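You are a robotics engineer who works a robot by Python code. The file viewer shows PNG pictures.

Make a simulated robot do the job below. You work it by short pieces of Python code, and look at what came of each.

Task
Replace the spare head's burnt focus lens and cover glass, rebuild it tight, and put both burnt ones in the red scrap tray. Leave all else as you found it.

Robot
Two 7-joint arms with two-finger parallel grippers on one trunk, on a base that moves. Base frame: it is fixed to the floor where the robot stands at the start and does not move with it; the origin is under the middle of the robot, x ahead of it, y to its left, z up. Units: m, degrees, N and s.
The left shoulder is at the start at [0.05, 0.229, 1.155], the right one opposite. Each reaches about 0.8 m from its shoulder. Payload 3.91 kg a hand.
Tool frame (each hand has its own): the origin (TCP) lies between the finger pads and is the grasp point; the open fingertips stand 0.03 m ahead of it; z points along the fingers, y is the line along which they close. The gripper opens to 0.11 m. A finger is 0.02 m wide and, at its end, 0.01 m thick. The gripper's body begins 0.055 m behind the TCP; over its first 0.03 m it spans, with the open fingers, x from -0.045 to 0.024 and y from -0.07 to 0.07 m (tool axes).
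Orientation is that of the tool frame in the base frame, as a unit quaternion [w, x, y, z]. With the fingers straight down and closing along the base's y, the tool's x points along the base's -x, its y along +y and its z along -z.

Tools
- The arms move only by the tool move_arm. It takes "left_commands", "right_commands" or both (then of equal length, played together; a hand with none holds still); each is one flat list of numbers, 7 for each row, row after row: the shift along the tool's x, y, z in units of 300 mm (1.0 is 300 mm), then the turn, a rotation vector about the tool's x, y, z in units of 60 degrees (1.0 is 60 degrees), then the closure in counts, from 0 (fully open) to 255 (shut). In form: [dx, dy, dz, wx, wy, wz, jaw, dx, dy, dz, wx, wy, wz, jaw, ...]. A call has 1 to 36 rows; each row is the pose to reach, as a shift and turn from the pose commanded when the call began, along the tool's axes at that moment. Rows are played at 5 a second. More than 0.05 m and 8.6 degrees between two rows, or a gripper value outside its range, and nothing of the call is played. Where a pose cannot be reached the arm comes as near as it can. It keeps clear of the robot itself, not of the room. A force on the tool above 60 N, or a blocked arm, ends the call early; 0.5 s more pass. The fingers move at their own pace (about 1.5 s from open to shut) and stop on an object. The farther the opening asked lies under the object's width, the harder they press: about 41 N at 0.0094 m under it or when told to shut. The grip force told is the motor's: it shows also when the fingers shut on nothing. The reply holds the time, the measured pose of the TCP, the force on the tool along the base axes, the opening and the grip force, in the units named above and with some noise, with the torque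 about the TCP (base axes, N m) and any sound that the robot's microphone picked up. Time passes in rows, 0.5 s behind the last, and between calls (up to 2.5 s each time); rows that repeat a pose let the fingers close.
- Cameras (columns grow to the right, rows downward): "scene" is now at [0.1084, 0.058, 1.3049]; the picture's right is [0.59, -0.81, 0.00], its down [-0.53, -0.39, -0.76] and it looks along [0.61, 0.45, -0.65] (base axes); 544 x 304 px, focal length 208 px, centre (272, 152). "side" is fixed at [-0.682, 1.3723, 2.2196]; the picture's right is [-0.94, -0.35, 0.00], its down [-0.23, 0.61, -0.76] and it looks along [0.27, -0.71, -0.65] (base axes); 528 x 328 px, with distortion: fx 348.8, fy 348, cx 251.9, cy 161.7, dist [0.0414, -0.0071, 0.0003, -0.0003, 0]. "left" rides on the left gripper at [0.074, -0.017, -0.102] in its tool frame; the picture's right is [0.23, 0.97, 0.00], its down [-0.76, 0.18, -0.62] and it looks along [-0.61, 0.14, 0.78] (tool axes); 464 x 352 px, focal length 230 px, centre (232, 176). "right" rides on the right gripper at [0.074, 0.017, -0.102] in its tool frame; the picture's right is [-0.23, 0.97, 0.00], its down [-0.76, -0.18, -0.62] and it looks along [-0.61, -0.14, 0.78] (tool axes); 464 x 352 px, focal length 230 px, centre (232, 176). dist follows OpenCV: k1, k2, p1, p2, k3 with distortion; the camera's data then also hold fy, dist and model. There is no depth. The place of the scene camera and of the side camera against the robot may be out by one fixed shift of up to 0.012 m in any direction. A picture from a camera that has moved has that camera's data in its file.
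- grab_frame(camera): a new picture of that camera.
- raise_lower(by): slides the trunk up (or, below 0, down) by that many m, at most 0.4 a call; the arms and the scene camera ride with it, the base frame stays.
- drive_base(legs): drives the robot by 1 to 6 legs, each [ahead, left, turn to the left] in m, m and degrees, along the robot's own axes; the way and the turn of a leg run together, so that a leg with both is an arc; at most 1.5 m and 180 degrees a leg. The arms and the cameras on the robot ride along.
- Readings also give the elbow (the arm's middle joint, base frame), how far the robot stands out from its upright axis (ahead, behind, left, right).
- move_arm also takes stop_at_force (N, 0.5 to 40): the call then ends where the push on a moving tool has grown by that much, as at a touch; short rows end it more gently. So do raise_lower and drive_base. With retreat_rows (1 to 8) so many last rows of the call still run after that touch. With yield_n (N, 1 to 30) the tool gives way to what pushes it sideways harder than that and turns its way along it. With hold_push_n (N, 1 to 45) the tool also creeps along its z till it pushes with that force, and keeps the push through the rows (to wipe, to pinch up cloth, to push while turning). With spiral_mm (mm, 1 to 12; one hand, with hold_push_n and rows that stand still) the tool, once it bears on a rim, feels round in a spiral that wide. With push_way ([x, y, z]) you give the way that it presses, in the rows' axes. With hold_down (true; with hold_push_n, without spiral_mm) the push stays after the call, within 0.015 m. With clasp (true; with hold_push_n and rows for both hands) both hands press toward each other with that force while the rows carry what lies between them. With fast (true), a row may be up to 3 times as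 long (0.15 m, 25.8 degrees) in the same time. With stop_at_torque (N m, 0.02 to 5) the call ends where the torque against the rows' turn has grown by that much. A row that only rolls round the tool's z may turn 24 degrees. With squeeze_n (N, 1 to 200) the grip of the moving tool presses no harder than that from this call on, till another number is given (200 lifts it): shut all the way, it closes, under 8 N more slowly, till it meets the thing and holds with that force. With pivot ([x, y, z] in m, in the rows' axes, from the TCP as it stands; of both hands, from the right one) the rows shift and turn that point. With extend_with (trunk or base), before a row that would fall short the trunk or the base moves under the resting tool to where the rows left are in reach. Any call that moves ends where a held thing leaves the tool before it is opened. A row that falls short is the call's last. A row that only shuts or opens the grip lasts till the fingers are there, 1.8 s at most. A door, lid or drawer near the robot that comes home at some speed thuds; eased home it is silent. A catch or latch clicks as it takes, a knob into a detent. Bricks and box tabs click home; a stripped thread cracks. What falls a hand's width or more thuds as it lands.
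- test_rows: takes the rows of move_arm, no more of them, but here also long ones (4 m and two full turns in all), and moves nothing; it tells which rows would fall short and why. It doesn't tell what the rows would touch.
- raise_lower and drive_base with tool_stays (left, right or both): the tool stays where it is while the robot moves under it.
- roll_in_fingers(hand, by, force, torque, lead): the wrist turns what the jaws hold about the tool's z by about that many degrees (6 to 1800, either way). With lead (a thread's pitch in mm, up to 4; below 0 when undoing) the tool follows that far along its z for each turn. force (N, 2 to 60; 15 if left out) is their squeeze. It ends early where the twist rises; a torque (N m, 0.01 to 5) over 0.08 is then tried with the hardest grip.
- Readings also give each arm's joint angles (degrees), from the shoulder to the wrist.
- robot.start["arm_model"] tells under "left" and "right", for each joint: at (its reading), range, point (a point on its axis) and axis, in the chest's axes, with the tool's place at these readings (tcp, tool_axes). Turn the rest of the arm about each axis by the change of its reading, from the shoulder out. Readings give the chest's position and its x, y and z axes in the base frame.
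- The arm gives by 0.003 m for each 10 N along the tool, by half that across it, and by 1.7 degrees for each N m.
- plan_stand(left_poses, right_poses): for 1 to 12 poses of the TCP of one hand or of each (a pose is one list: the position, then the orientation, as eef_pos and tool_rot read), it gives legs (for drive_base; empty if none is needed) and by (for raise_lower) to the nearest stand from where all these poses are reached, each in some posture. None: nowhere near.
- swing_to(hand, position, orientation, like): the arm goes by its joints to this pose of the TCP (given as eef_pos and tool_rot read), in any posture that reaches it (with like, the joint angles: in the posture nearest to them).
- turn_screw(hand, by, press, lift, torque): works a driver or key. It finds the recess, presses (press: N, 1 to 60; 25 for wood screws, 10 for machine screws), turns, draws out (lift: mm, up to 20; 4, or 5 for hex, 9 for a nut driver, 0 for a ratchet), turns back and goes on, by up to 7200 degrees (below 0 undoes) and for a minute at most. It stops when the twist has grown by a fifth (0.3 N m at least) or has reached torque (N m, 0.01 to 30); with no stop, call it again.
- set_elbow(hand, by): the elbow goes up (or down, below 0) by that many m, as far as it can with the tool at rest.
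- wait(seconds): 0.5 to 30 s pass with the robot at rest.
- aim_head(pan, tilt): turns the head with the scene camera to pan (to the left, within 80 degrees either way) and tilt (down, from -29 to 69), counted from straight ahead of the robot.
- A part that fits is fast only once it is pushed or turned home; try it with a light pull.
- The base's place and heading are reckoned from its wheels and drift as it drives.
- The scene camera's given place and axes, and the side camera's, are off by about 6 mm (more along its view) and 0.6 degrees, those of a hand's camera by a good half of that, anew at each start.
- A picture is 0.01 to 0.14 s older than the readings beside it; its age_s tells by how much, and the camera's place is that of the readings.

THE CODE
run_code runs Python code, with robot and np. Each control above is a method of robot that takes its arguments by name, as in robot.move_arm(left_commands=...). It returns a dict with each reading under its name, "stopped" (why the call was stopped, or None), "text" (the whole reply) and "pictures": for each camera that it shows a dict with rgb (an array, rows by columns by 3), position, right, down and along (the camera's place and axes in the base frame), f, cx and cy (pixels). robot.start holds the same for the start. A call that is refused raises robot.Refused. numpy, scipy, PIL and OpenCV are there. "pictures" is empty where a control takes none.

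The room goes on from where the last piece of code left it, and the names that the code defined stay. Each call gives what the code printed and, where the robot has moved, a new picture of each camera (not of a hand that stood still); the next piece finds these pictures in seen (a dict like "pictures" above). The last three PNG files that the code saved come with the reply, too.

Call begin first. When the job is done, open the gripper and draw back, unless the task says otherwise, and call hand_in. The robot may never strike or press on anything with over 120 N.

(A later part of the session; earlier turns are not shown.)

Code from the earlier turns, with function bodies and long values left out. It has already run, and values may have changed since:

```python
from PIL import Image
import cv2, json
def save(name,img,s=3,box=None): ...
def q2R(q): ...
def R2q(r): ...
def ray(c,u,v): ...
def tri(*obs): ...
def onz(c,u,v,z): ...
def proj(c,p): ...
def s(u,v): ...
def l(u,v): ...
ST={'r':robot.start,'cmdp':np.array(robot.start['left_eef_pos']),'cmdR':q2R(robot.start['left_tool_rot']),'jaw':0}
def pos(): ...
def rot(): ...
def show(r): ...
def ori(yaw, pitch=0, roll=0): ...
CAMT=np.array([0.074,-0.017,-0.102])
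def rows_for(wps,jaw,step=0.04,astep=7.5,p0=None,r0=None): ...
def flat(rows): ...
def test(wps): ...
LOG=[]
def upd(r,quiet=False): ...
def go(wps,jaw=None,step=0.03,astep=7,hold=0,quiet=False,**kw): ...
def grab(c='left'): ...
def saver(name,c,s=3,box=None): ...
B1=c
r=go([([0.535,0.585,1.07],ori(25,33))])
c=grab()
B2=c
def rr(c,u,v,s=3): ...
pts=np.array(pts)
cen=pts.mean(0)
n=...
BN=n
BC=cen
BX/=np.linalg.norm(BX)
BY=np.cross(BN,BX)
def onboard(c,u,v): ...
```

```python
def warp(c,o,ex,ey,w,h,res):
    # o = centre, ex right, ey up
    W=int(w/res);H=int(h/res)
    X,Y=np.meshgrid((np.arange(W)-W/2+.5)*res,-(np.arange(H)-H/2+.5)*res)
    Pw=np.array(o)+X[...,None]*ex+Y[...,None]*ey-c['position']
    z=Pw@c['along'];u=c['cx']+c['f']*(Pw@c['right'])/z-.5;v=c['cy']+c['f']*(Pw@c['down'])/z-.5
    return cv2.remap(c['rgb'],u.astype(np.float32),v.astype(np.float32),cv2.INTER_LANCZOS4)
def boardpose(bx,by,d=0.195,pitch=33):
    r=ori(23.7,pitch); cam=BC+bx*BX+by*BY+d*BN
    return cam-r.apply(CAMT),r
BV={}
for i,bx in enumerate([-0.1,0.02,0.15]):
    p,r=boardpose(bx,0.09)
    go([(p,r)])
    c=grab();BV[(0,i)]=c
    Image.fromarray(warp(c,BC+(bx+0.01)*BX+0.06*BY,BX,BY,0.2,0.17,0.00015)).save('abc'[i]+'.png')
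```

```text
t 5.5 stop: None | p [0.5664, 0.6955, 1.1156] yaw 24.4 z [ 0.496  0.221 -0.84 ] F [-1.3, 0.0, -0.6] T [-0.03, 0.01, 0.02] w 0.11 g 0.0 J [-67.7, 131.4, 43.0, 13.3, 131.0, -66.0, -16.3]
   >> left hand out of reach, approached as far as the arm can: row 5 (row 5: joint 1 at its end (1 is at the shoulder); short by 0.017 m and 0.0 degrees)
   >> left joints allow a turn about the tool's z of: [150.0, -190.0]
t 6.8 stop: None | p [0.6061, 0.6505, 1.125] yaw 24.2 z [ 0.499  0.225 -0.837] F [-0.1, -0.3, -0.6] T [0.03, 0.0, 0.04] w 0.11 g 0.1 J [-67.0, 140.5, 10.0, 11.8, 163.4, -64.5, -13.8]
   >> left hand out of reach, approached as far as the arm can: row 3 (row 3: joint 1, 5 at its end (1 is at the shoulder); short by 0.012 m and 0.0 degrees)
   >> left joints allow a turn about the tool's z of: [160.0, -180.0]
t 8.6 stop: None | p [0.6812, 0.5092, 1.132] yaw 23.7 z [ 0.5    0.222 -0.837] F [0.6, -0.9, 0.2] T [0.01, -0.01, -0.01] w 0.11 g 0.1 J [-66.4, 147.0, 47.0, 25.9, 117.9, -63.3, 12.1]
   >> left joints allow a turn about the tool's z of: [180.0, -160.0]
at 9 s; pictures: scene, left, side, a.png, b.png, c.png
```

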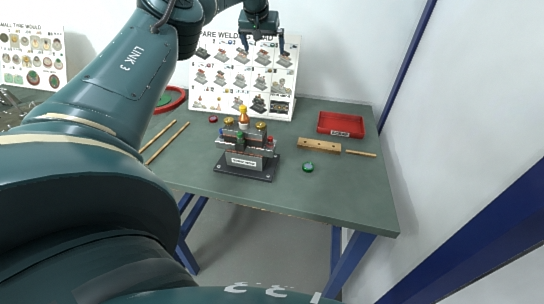

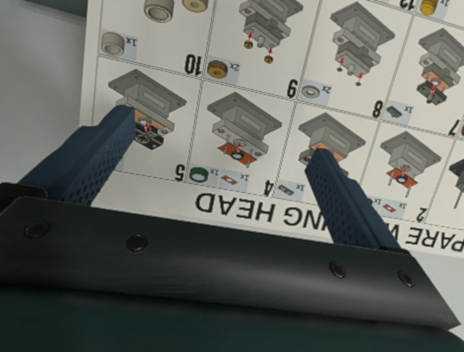

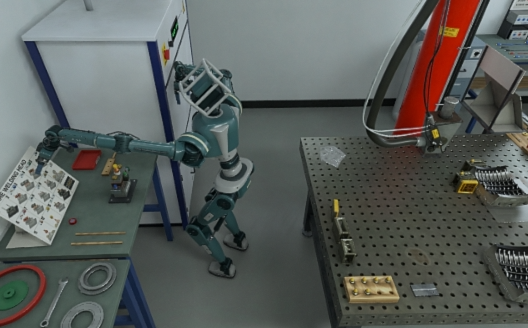

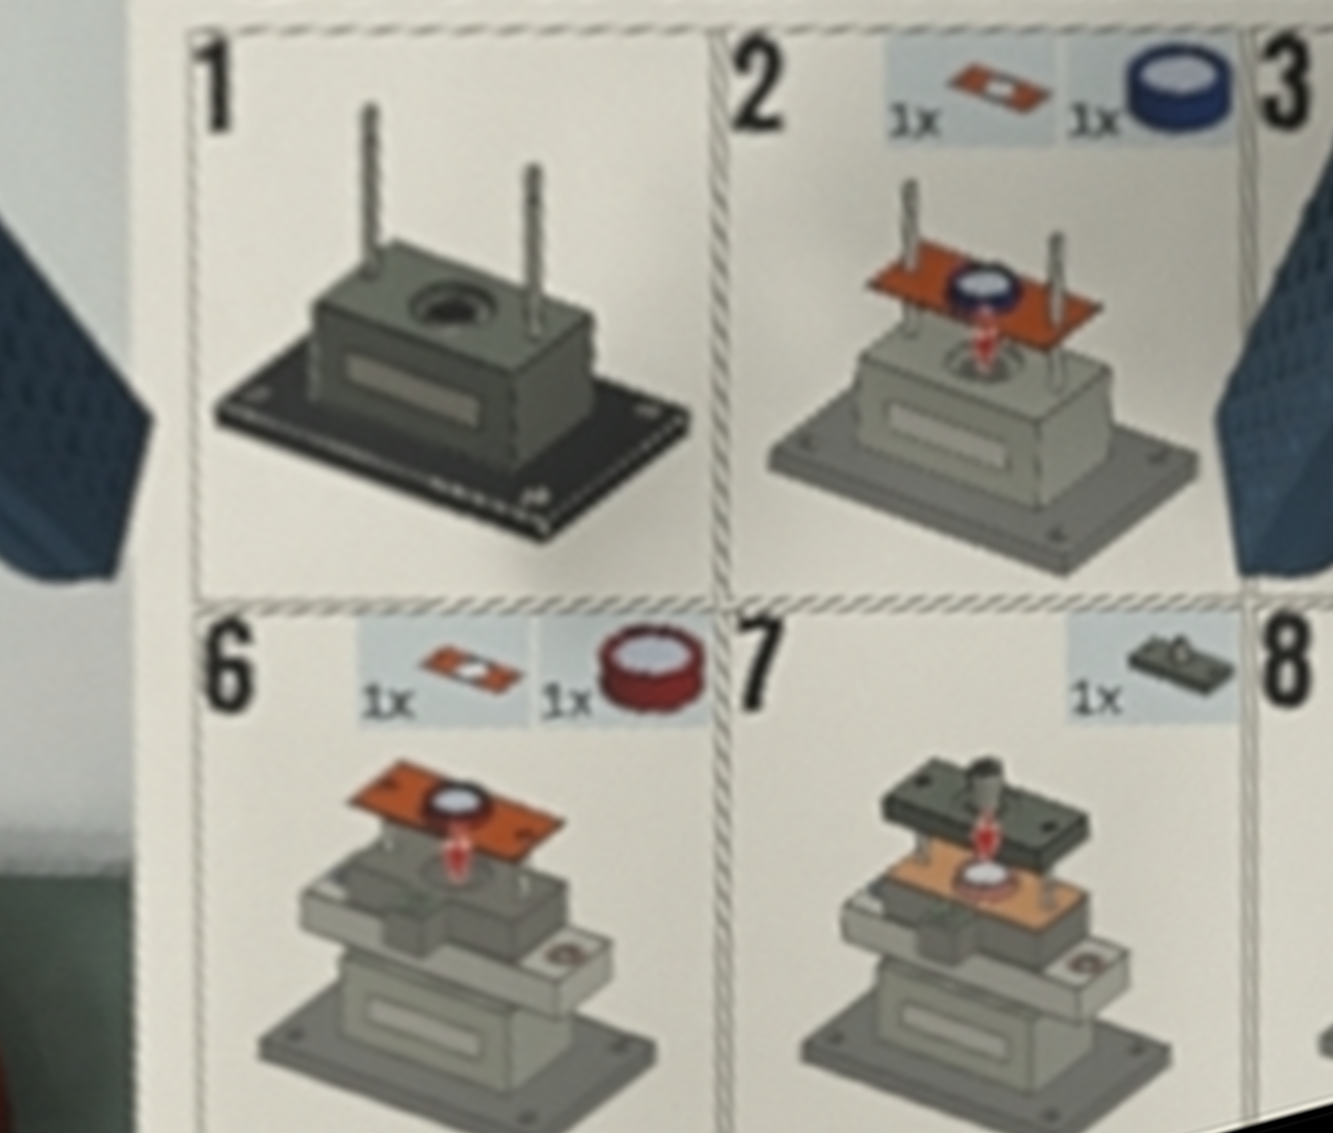

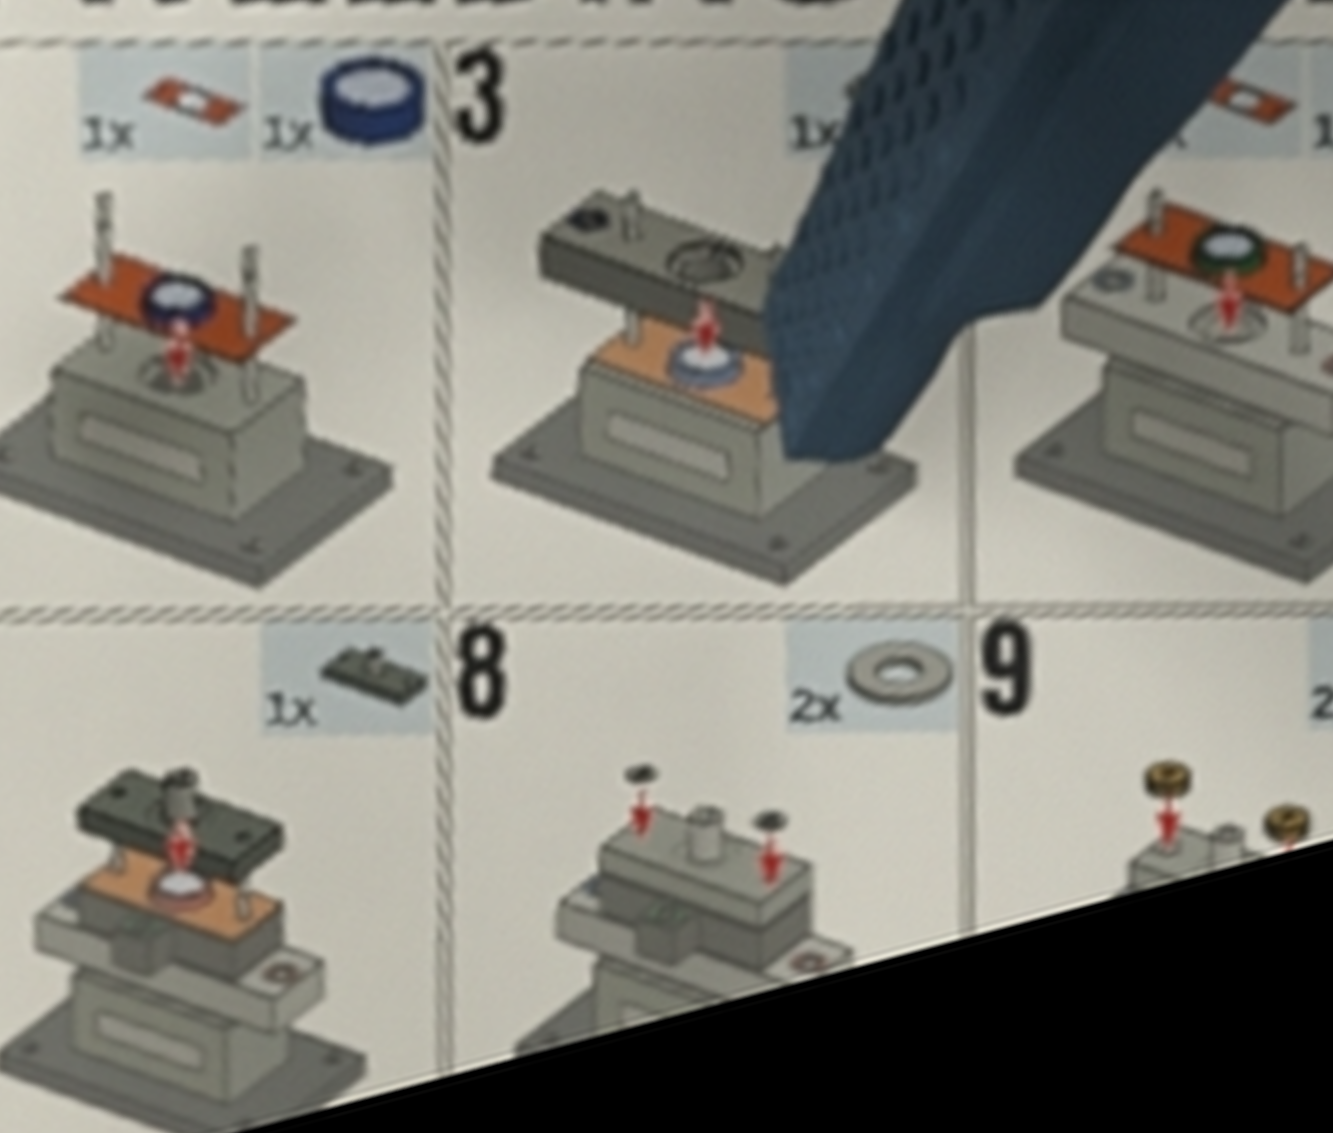

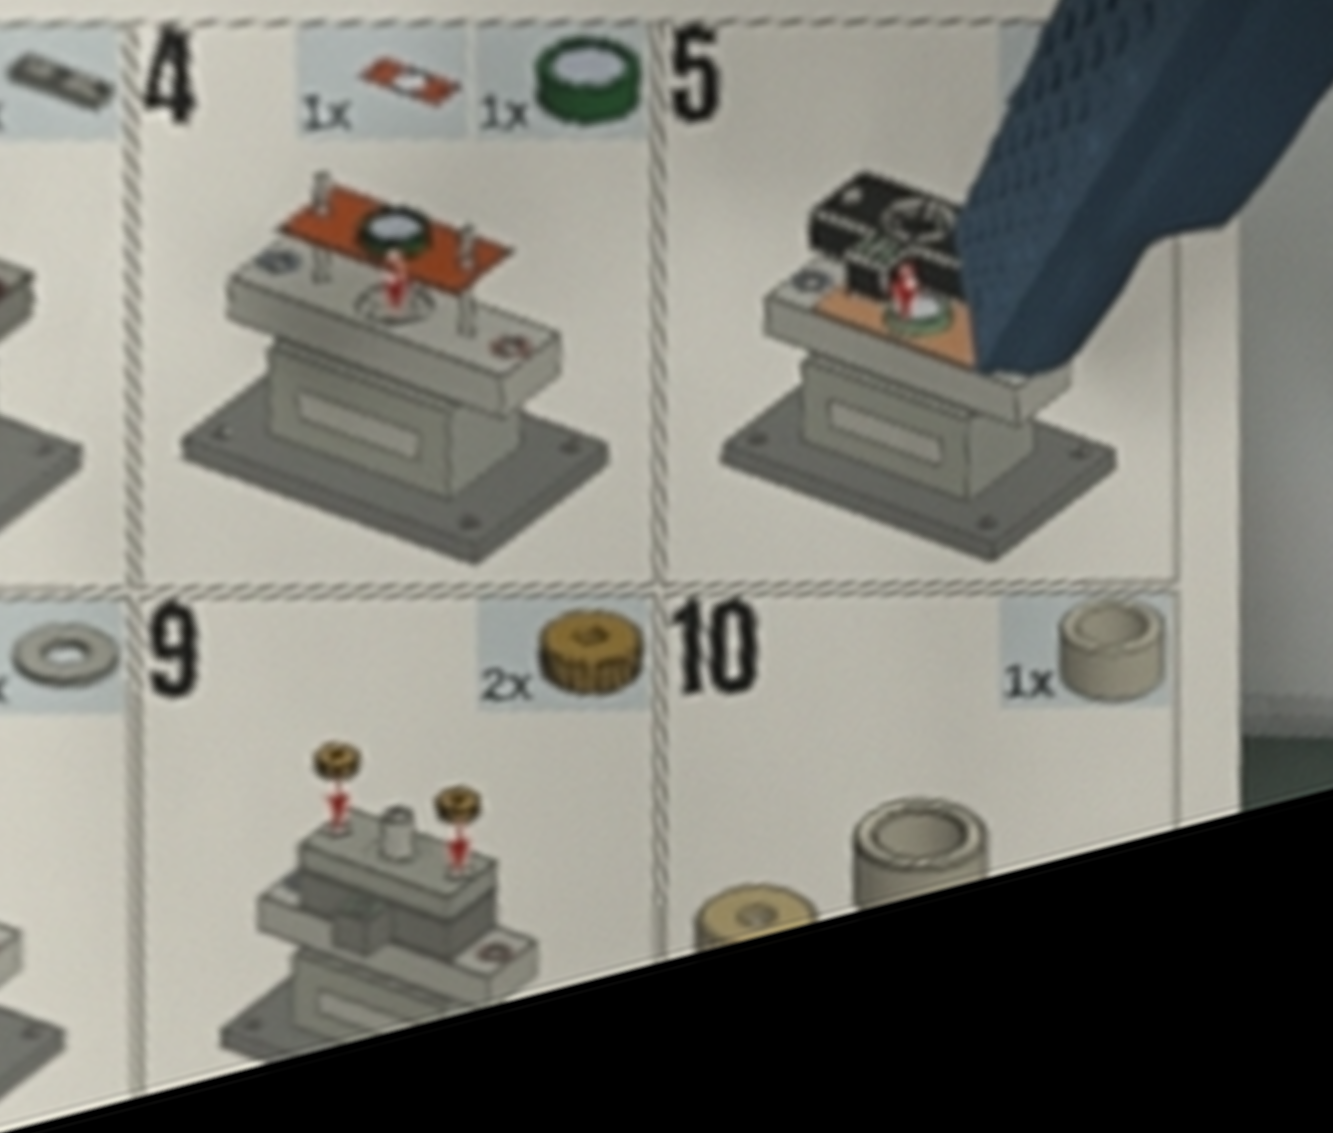

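```python
for i,(bx,by,d) in enumerate([(0.18,-0.005,0.2),(0.08,-0.04,0.2),(-0.06,-0.04,0.2)]):
    p,r=boardpose(bx,by,d,28)
    print(p)
    go([(p,r)])
    c=grab();BV[(1,i)]=c
    Image.fromarray(warp(c,BC+(bx-0.01)*BX-0.05*BY,BX,BY,0.2,0.17,0.00015)).save('abc'[i]+'.png')
```

```text
[0.64216618 0.45739319 1.04420764]
t 9.9 stop: None | p [0.6418, 0.4582, 1.0437] yaw 23.6 z [ 0.431  0.185 -0.883] F [0.2, 0.6, 0.4] T [0.01, -0.01, 0.0] w 0.11 g 0.0 J [-59.5, 138.0, 38.9, 59.9, 109.2, -53.9, 34.1]
   >> left joints allow a turn about the tool's z of: [200.0, -140.0]
[0.58569326 0.54180021 1.0140205 ]
t 11.1 stop: None | p [0.5845, 0.5423, 1.0173] yaw 23.5 z [ 0.43   0.182 -0.884] F [0.1, 1.4, -0.8] T [0.02, 0.02, 0.01] w 0.11 g 0.1 J [-55.1, 124.2, 35.3, 66.3, 105.4, -50.8, 27.0]
   >> left joints allow a turn about the tool's z of: [200.0, -150.0]
[0.52933042 0.66995337 1.0140205 ]
t 12.5 stop: None | p [0.5284, 0.6644, 1.016] yaw 23.6 z [ 0.43   0.193 -0.882] F [0.1, 0.7, -0.6] T [0.02, -0.06, -0.01] w 0.11 g 0.1 J [-56.2, 114.1, 37.6, 53.5, 110.9, -53.6, 4.3]
   >> left joints allow a turn about the tool's z of: [170.0, -170.0]
at 12 s; pictures: scene, left, side, a.png, b.png, c.png
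```

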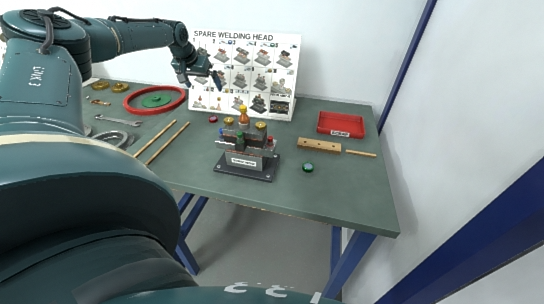

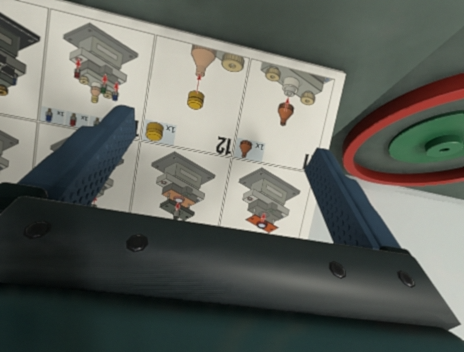

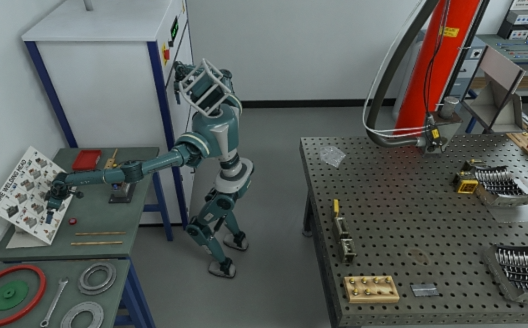

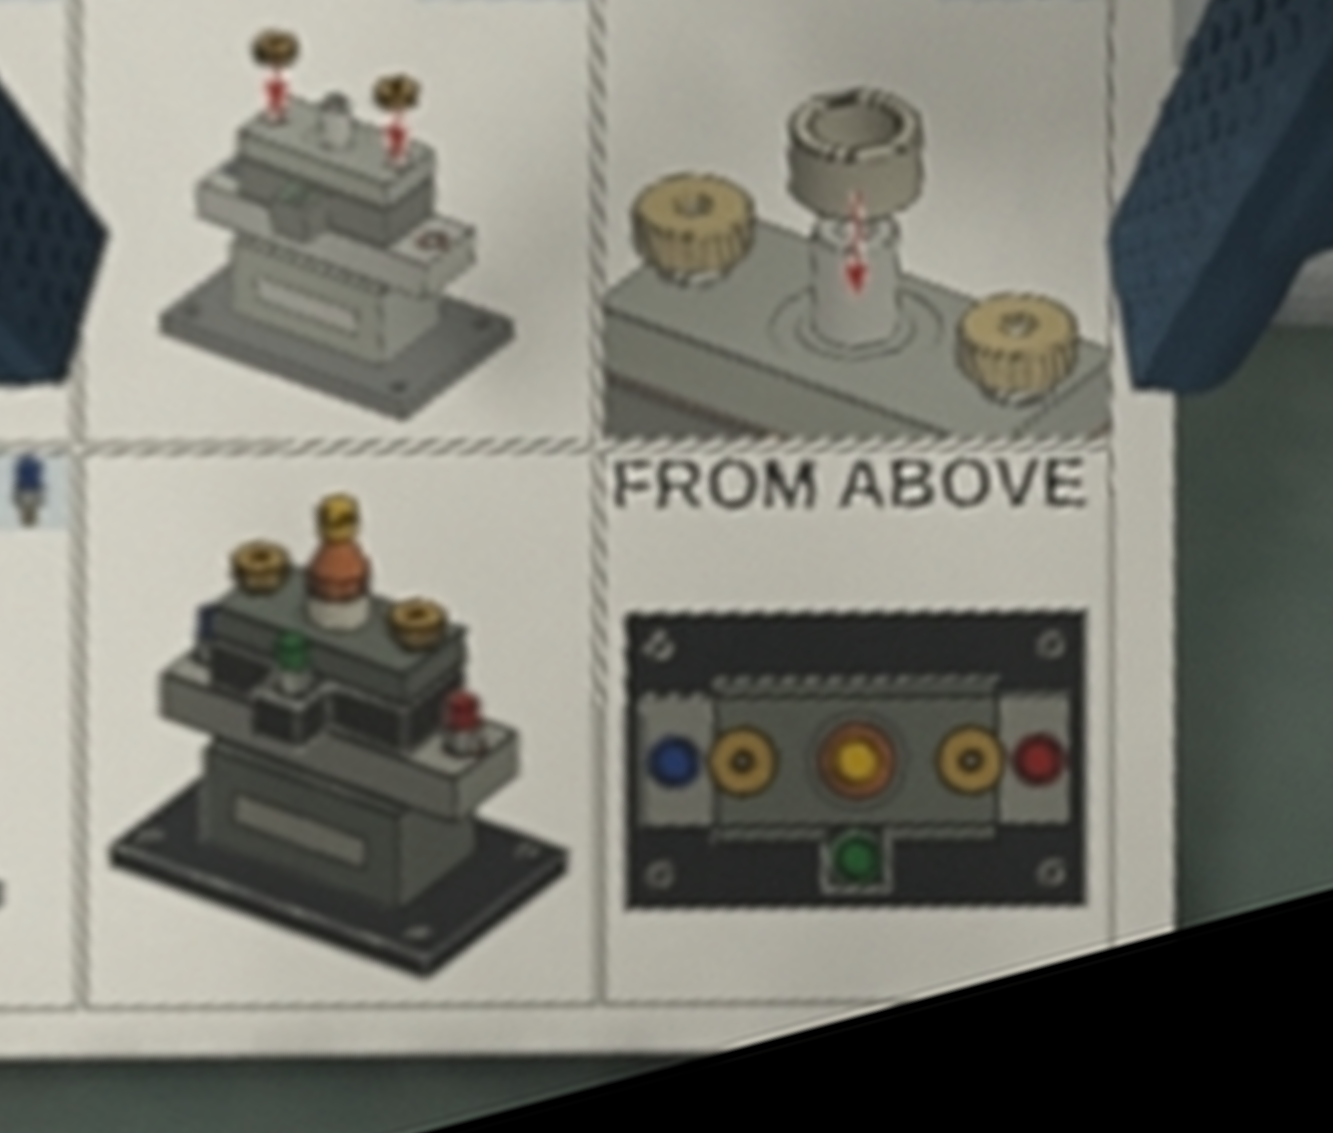

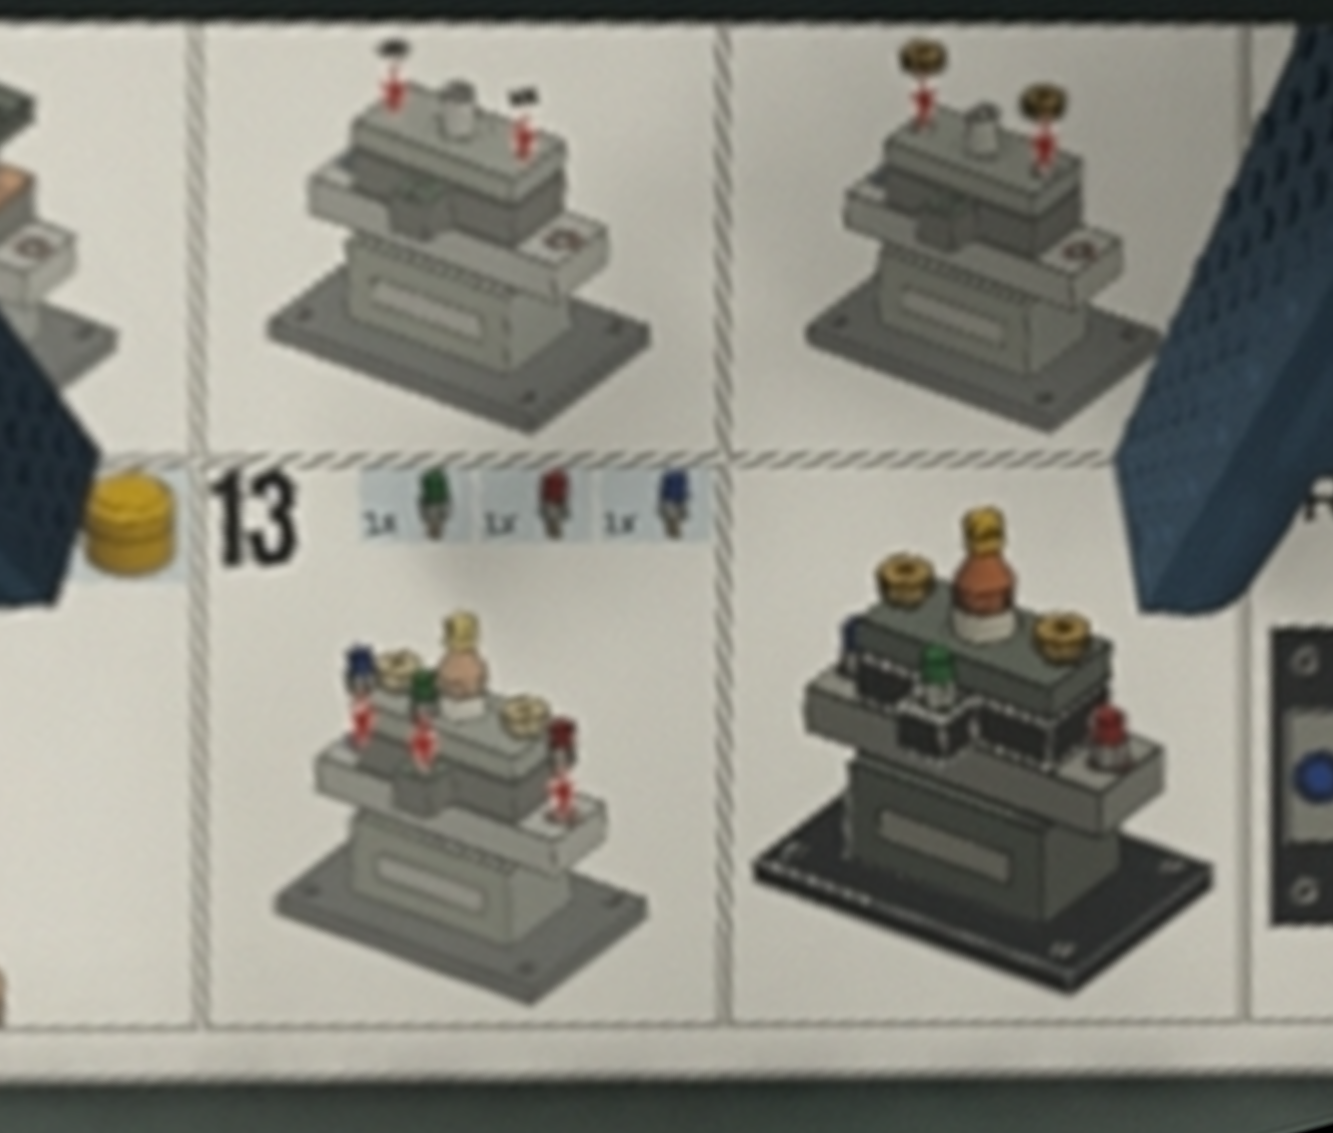

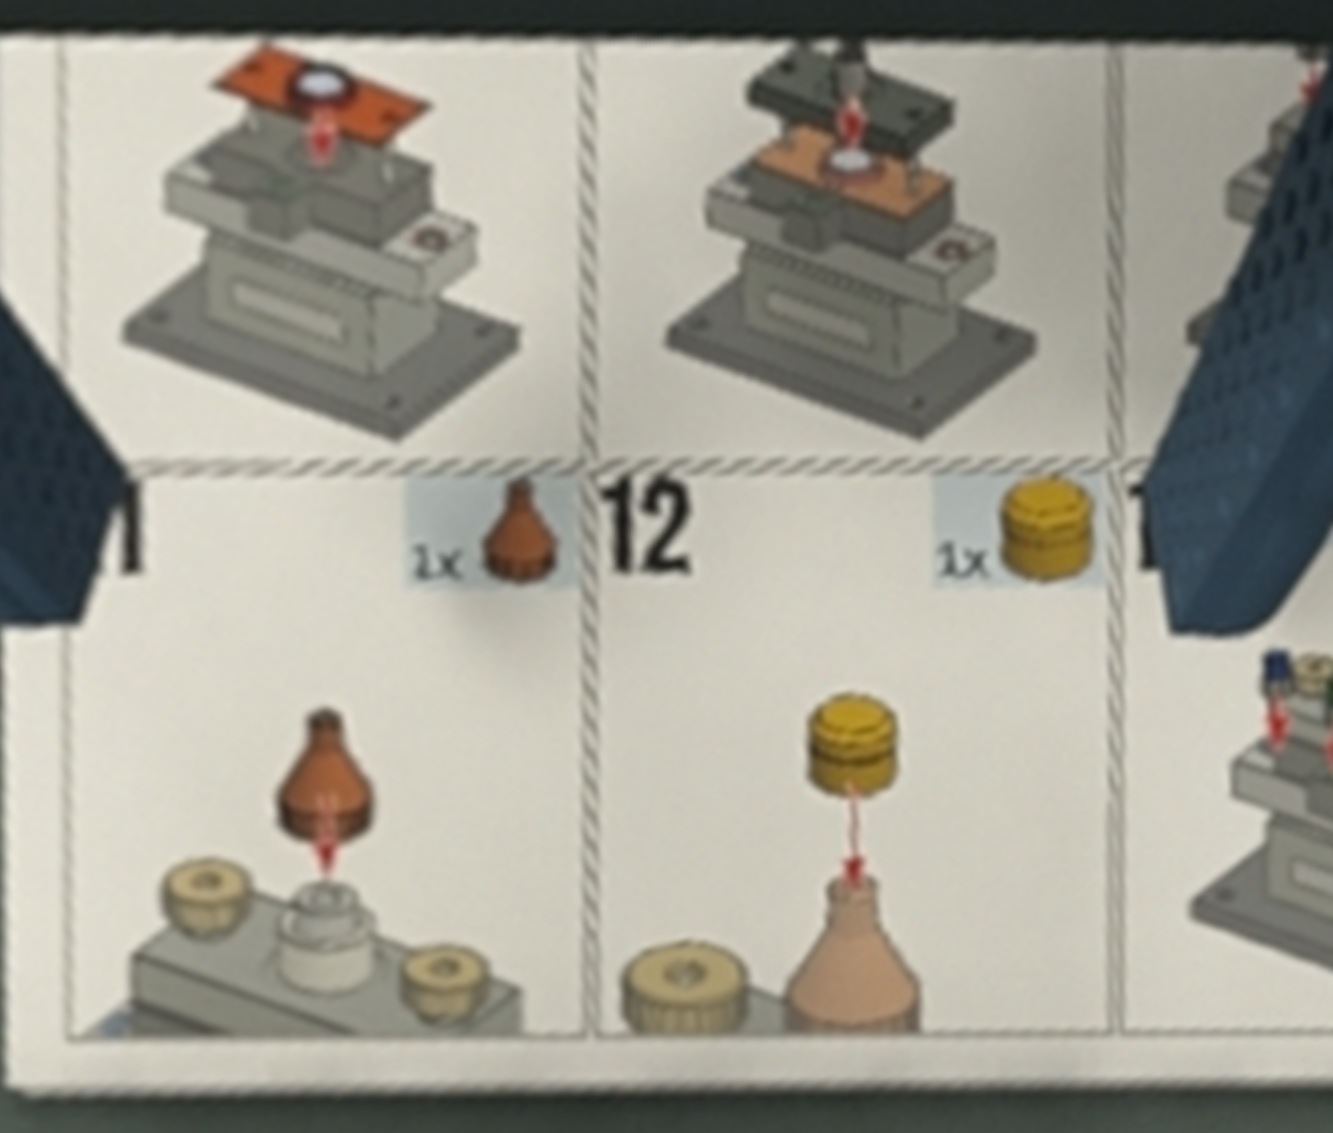

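```python
go([([0.48,0.62,1.10],ori(22,15)),([0.42,0.48,1.15],ori(21,0))],quiet=True)
O=np.array([0.408,0.359,0])
def AB(yaw): 
    y=np.radians(yaw); return np.array([np.cos(y),np.sin(y),0]),np.array([-np.sin(y),np.cos(y),0])
V={}
def snap(name):
    c=grab(); r=ST['r']
    c['tp']=pos(); c['tR']=rot(); V[name]=c; return c
def view(name,p,r,hold=3):
    go([(p,r)],hold=hold); return snap(name)
for i,yaw in enumerate([21,66,111]):
    a,b=AB(yaw)
    c=view('h%d'%yaw,O+0.0*a+[0,0,1.13],ori(yaw))
    saver('abc'[i]+'.png',c,5,(100,0,364,220))
```

```text
t 16.5 stop: None | p [0.408, 0.3588, 1.1322] yaw 20.9 z [-0.002 -0.002 -1.   ] F [0.1, 0.3, 0.9] T [0.02, 0.0, -0.01] w 0.11 g 0.0 J [-25.8, 120.5, 38.3, 102.0, 118.7, -92.4, 50.0]
   >> left joints allow a turn about the tool's z of: [220.0, -140.0]
t 18.6 stop: None | p [0.4074, 0.3616, 1.1308] yaw 65.9 z [ 0.005  0.003 -1.   ] F [0.2, -1.2, 0.6] T [0.02, -0.01, 0.0] w 0.11 g 0.0 J [-22.2, 122.9, 32.5, 102.1, 120.6, -89.4, 93.5]
   >> left joints allow a turn about the tool's z of: [270.0, -90.0]
t 20.7 stop: None | p [0.409, 0.3574, 1.1288] yaw 110.9 z [ 0.003  0.001 -1.   ] F [0.9, -0.4, -0.5] T [-0.04, -0.03, -0.03] w 0.11 g 0.0 J [-19.1, 126.7, 26.4, 102.2, 124.2, -85.5, 136.5]
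   >> left joints allow a turn about the tool's z of: [310.0, -50.0]
at 21 s; pictures: scene, left, side, a.png, b.png, c.png
```

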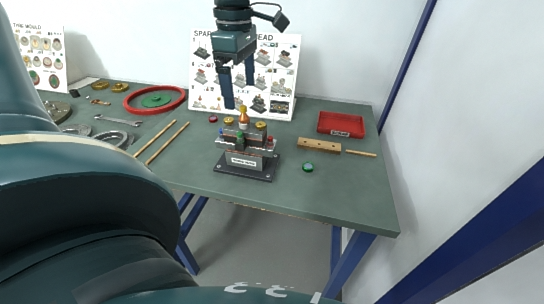

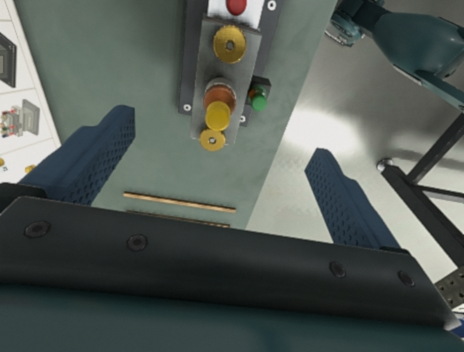

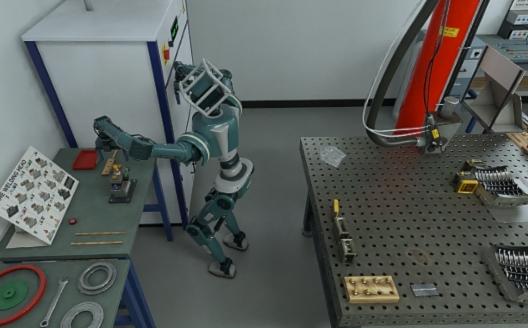

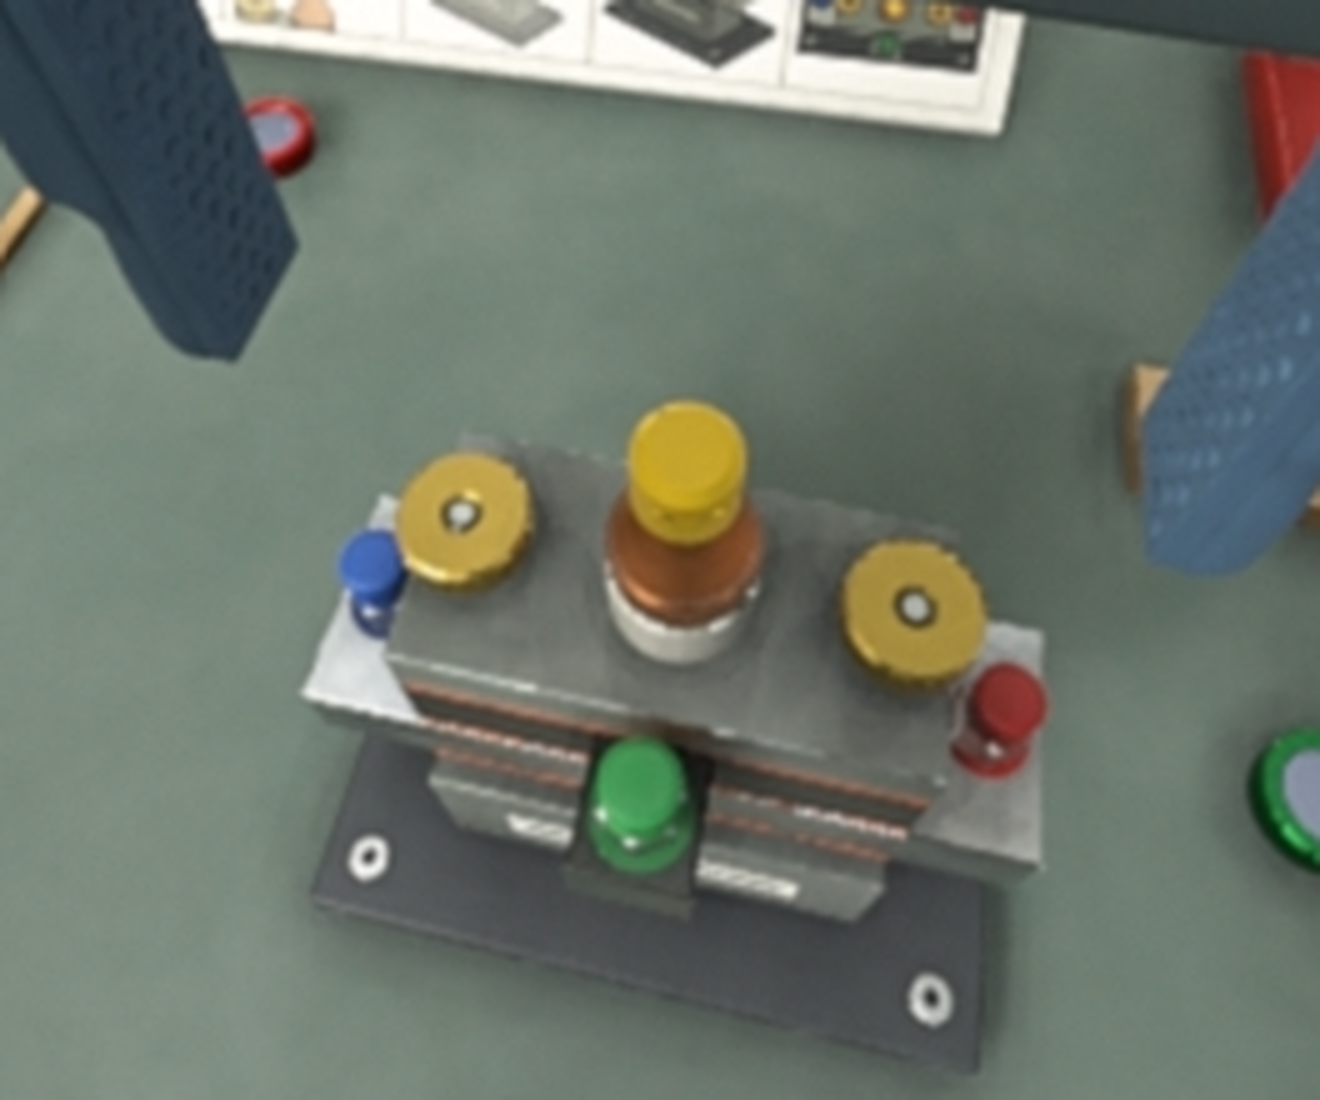

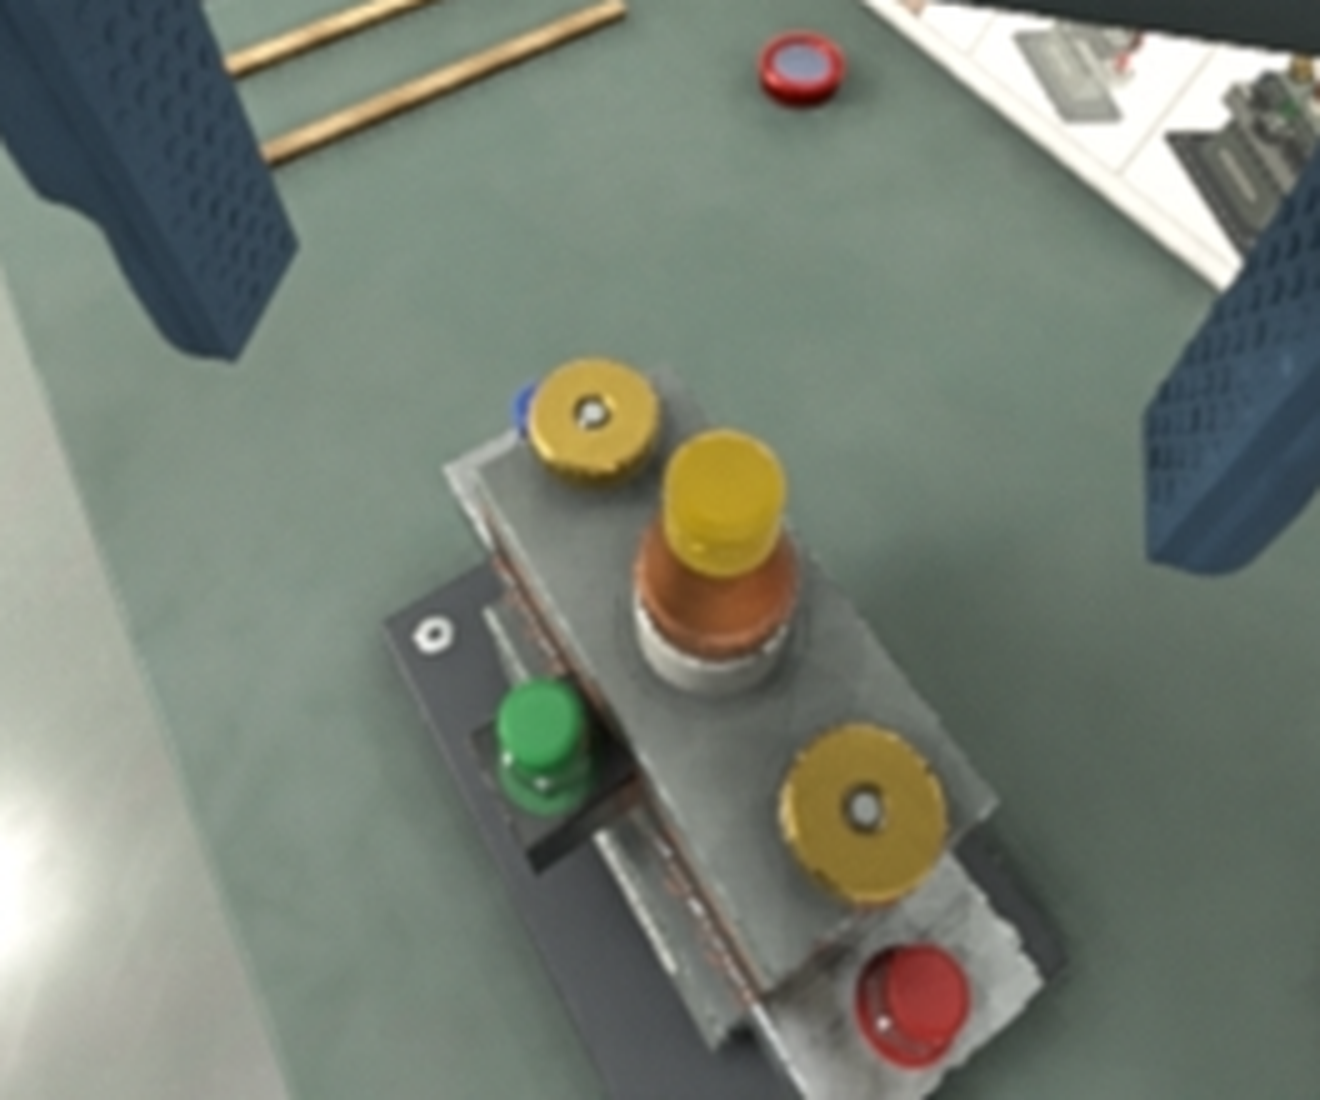

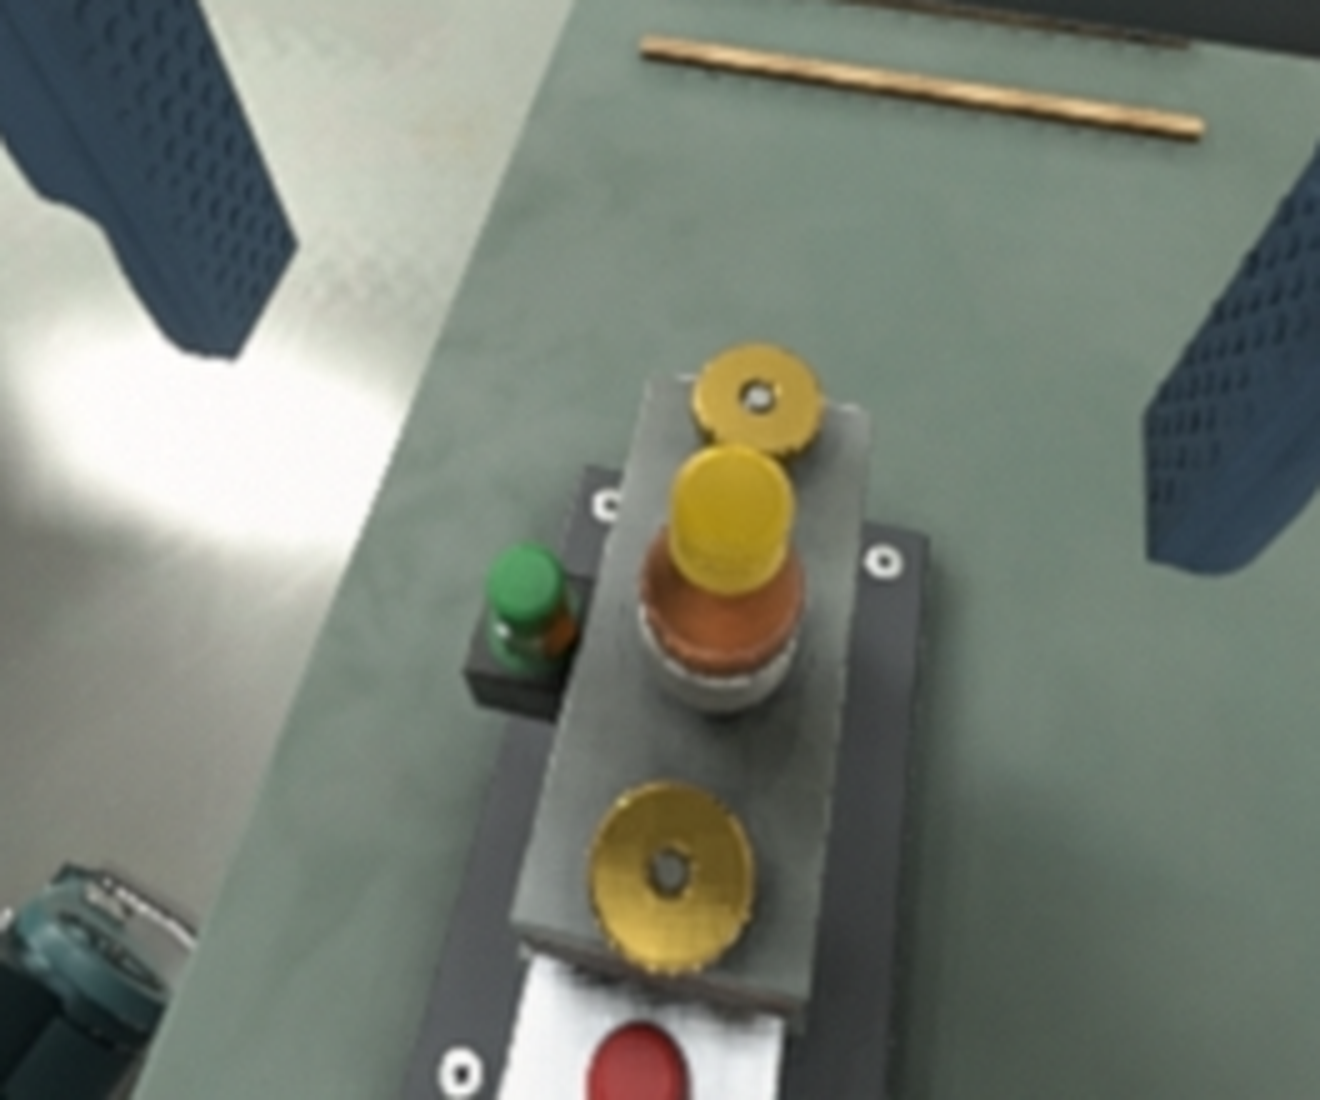

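```python
ps=[]
for i in range(5):
    r=robot.wait(seconds=0.5); ps.append(r['left_eef_pos']+r['left_tool_rot']); print(r['left_eef_pos'],r['left_tool_rot'],r['left_joint angles'],r['left_ft_force'],r['chest position'])
upd(r,True)
for i,yaw in enumerate([-24,-69,-114]):
    a,b=AB(yaw)
    c=view('h%d'%yaw,O+0.0*a+[0,0,1.13],ori(yaw))
    saver('abc'[i]+'.png',c,5,(100,0,364,220))
```

```text
[0.409, 0.3574, 1.1288] [-0.001, 0.824, -0.567, 0.001] [-19.1, 126.7, 26.4, 102.2, 124.2, -85.5, 136.4] [-0.4, 0.2, 0.1] [0.0003, -0.0008, 1.1543]
[0.409, 0.3574, 1.1288] [-0.001, 0.824, -0.567, 0.001] [-19.1, 126.7, 26.4, 102.2, 124.2, -85.5, 136.4] [0.8, 0.2, 0.2] [0.0003, -0.0008, 1.1543]
[0.409, 0.3574, 1.1287] [-0.001, 0.824, -0.567, 0.001] [-19.1, 126.7, 26.4, 102.2, 124.2, -85.5, 136.4] [-0.1, -0.5, -0.1] [0.0003, -0.0008, 1.1543]
[0.409, 0.3574, 1.1288] [-0.001, 0.824, -0.567, 0.001] [-19.1, 126.7, 26.4, 102.2, 124.2, -85.5, 136.4] [-0.1, -0.9, -0.2] [0.0003, -0.0008, 1.1543]
[0.409, 0.3574, 1.1288] [-0.001, 0.824, -0.567, 0.001] [-19.1, 126.7, 26.4, 102.2, 124.2, -85.5, 136.4] [-0.7, 0.1, 0.3] [0.0003, -0.0008, 1.1543]
t 27.9 stop: None | p [0.4068, 0.36, 1.1305] yaw -23.8 z [-0.002 -0.002 -1.   ] F [-0.2, 0.1, -0.3] T [0.04, 0.0, 0.02] w 0.11 g 0.0 J [-30.2, 117.8, 44.9, 102.0, 115.8, -95.5, 6.7]
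   >> left joints allow a turn about the tool's z of: [180.0, -180.0]
t 30.0 stop: None | p [0.4097, 0.3599, 1.1297] yaw -69.2 z [-0.002  0.001 -1.   ] F [-0.2, -0.1, -0.3] T [0.01, 0.04, 0.0] w 0.11 g 0.1 J [-33.0, 117.4, 48.1, 101.6, 114.8, -96.4, -38.1]
   >> left joints allow a turn about the tool's z of: [130.0, -230.0]
t 32.1 stop: None | p [0.4065, 0.3573, 1.1297] yaw -113.8 z [-0.001  0.002 -1.   ] F [-0.2, 0.2, -0.3] T [0.02, -0.03, 0.0] w 0.11 g 0.0 J [-36.1, 116.0, 53.1, 102.2, 113.4, -98.6, -81.4]
   >> left joints allow a turn about the tool's z of: [90.0, -270.0]
at 32 s; pictures: scene, left, side, a.png, b.png, c.png
```

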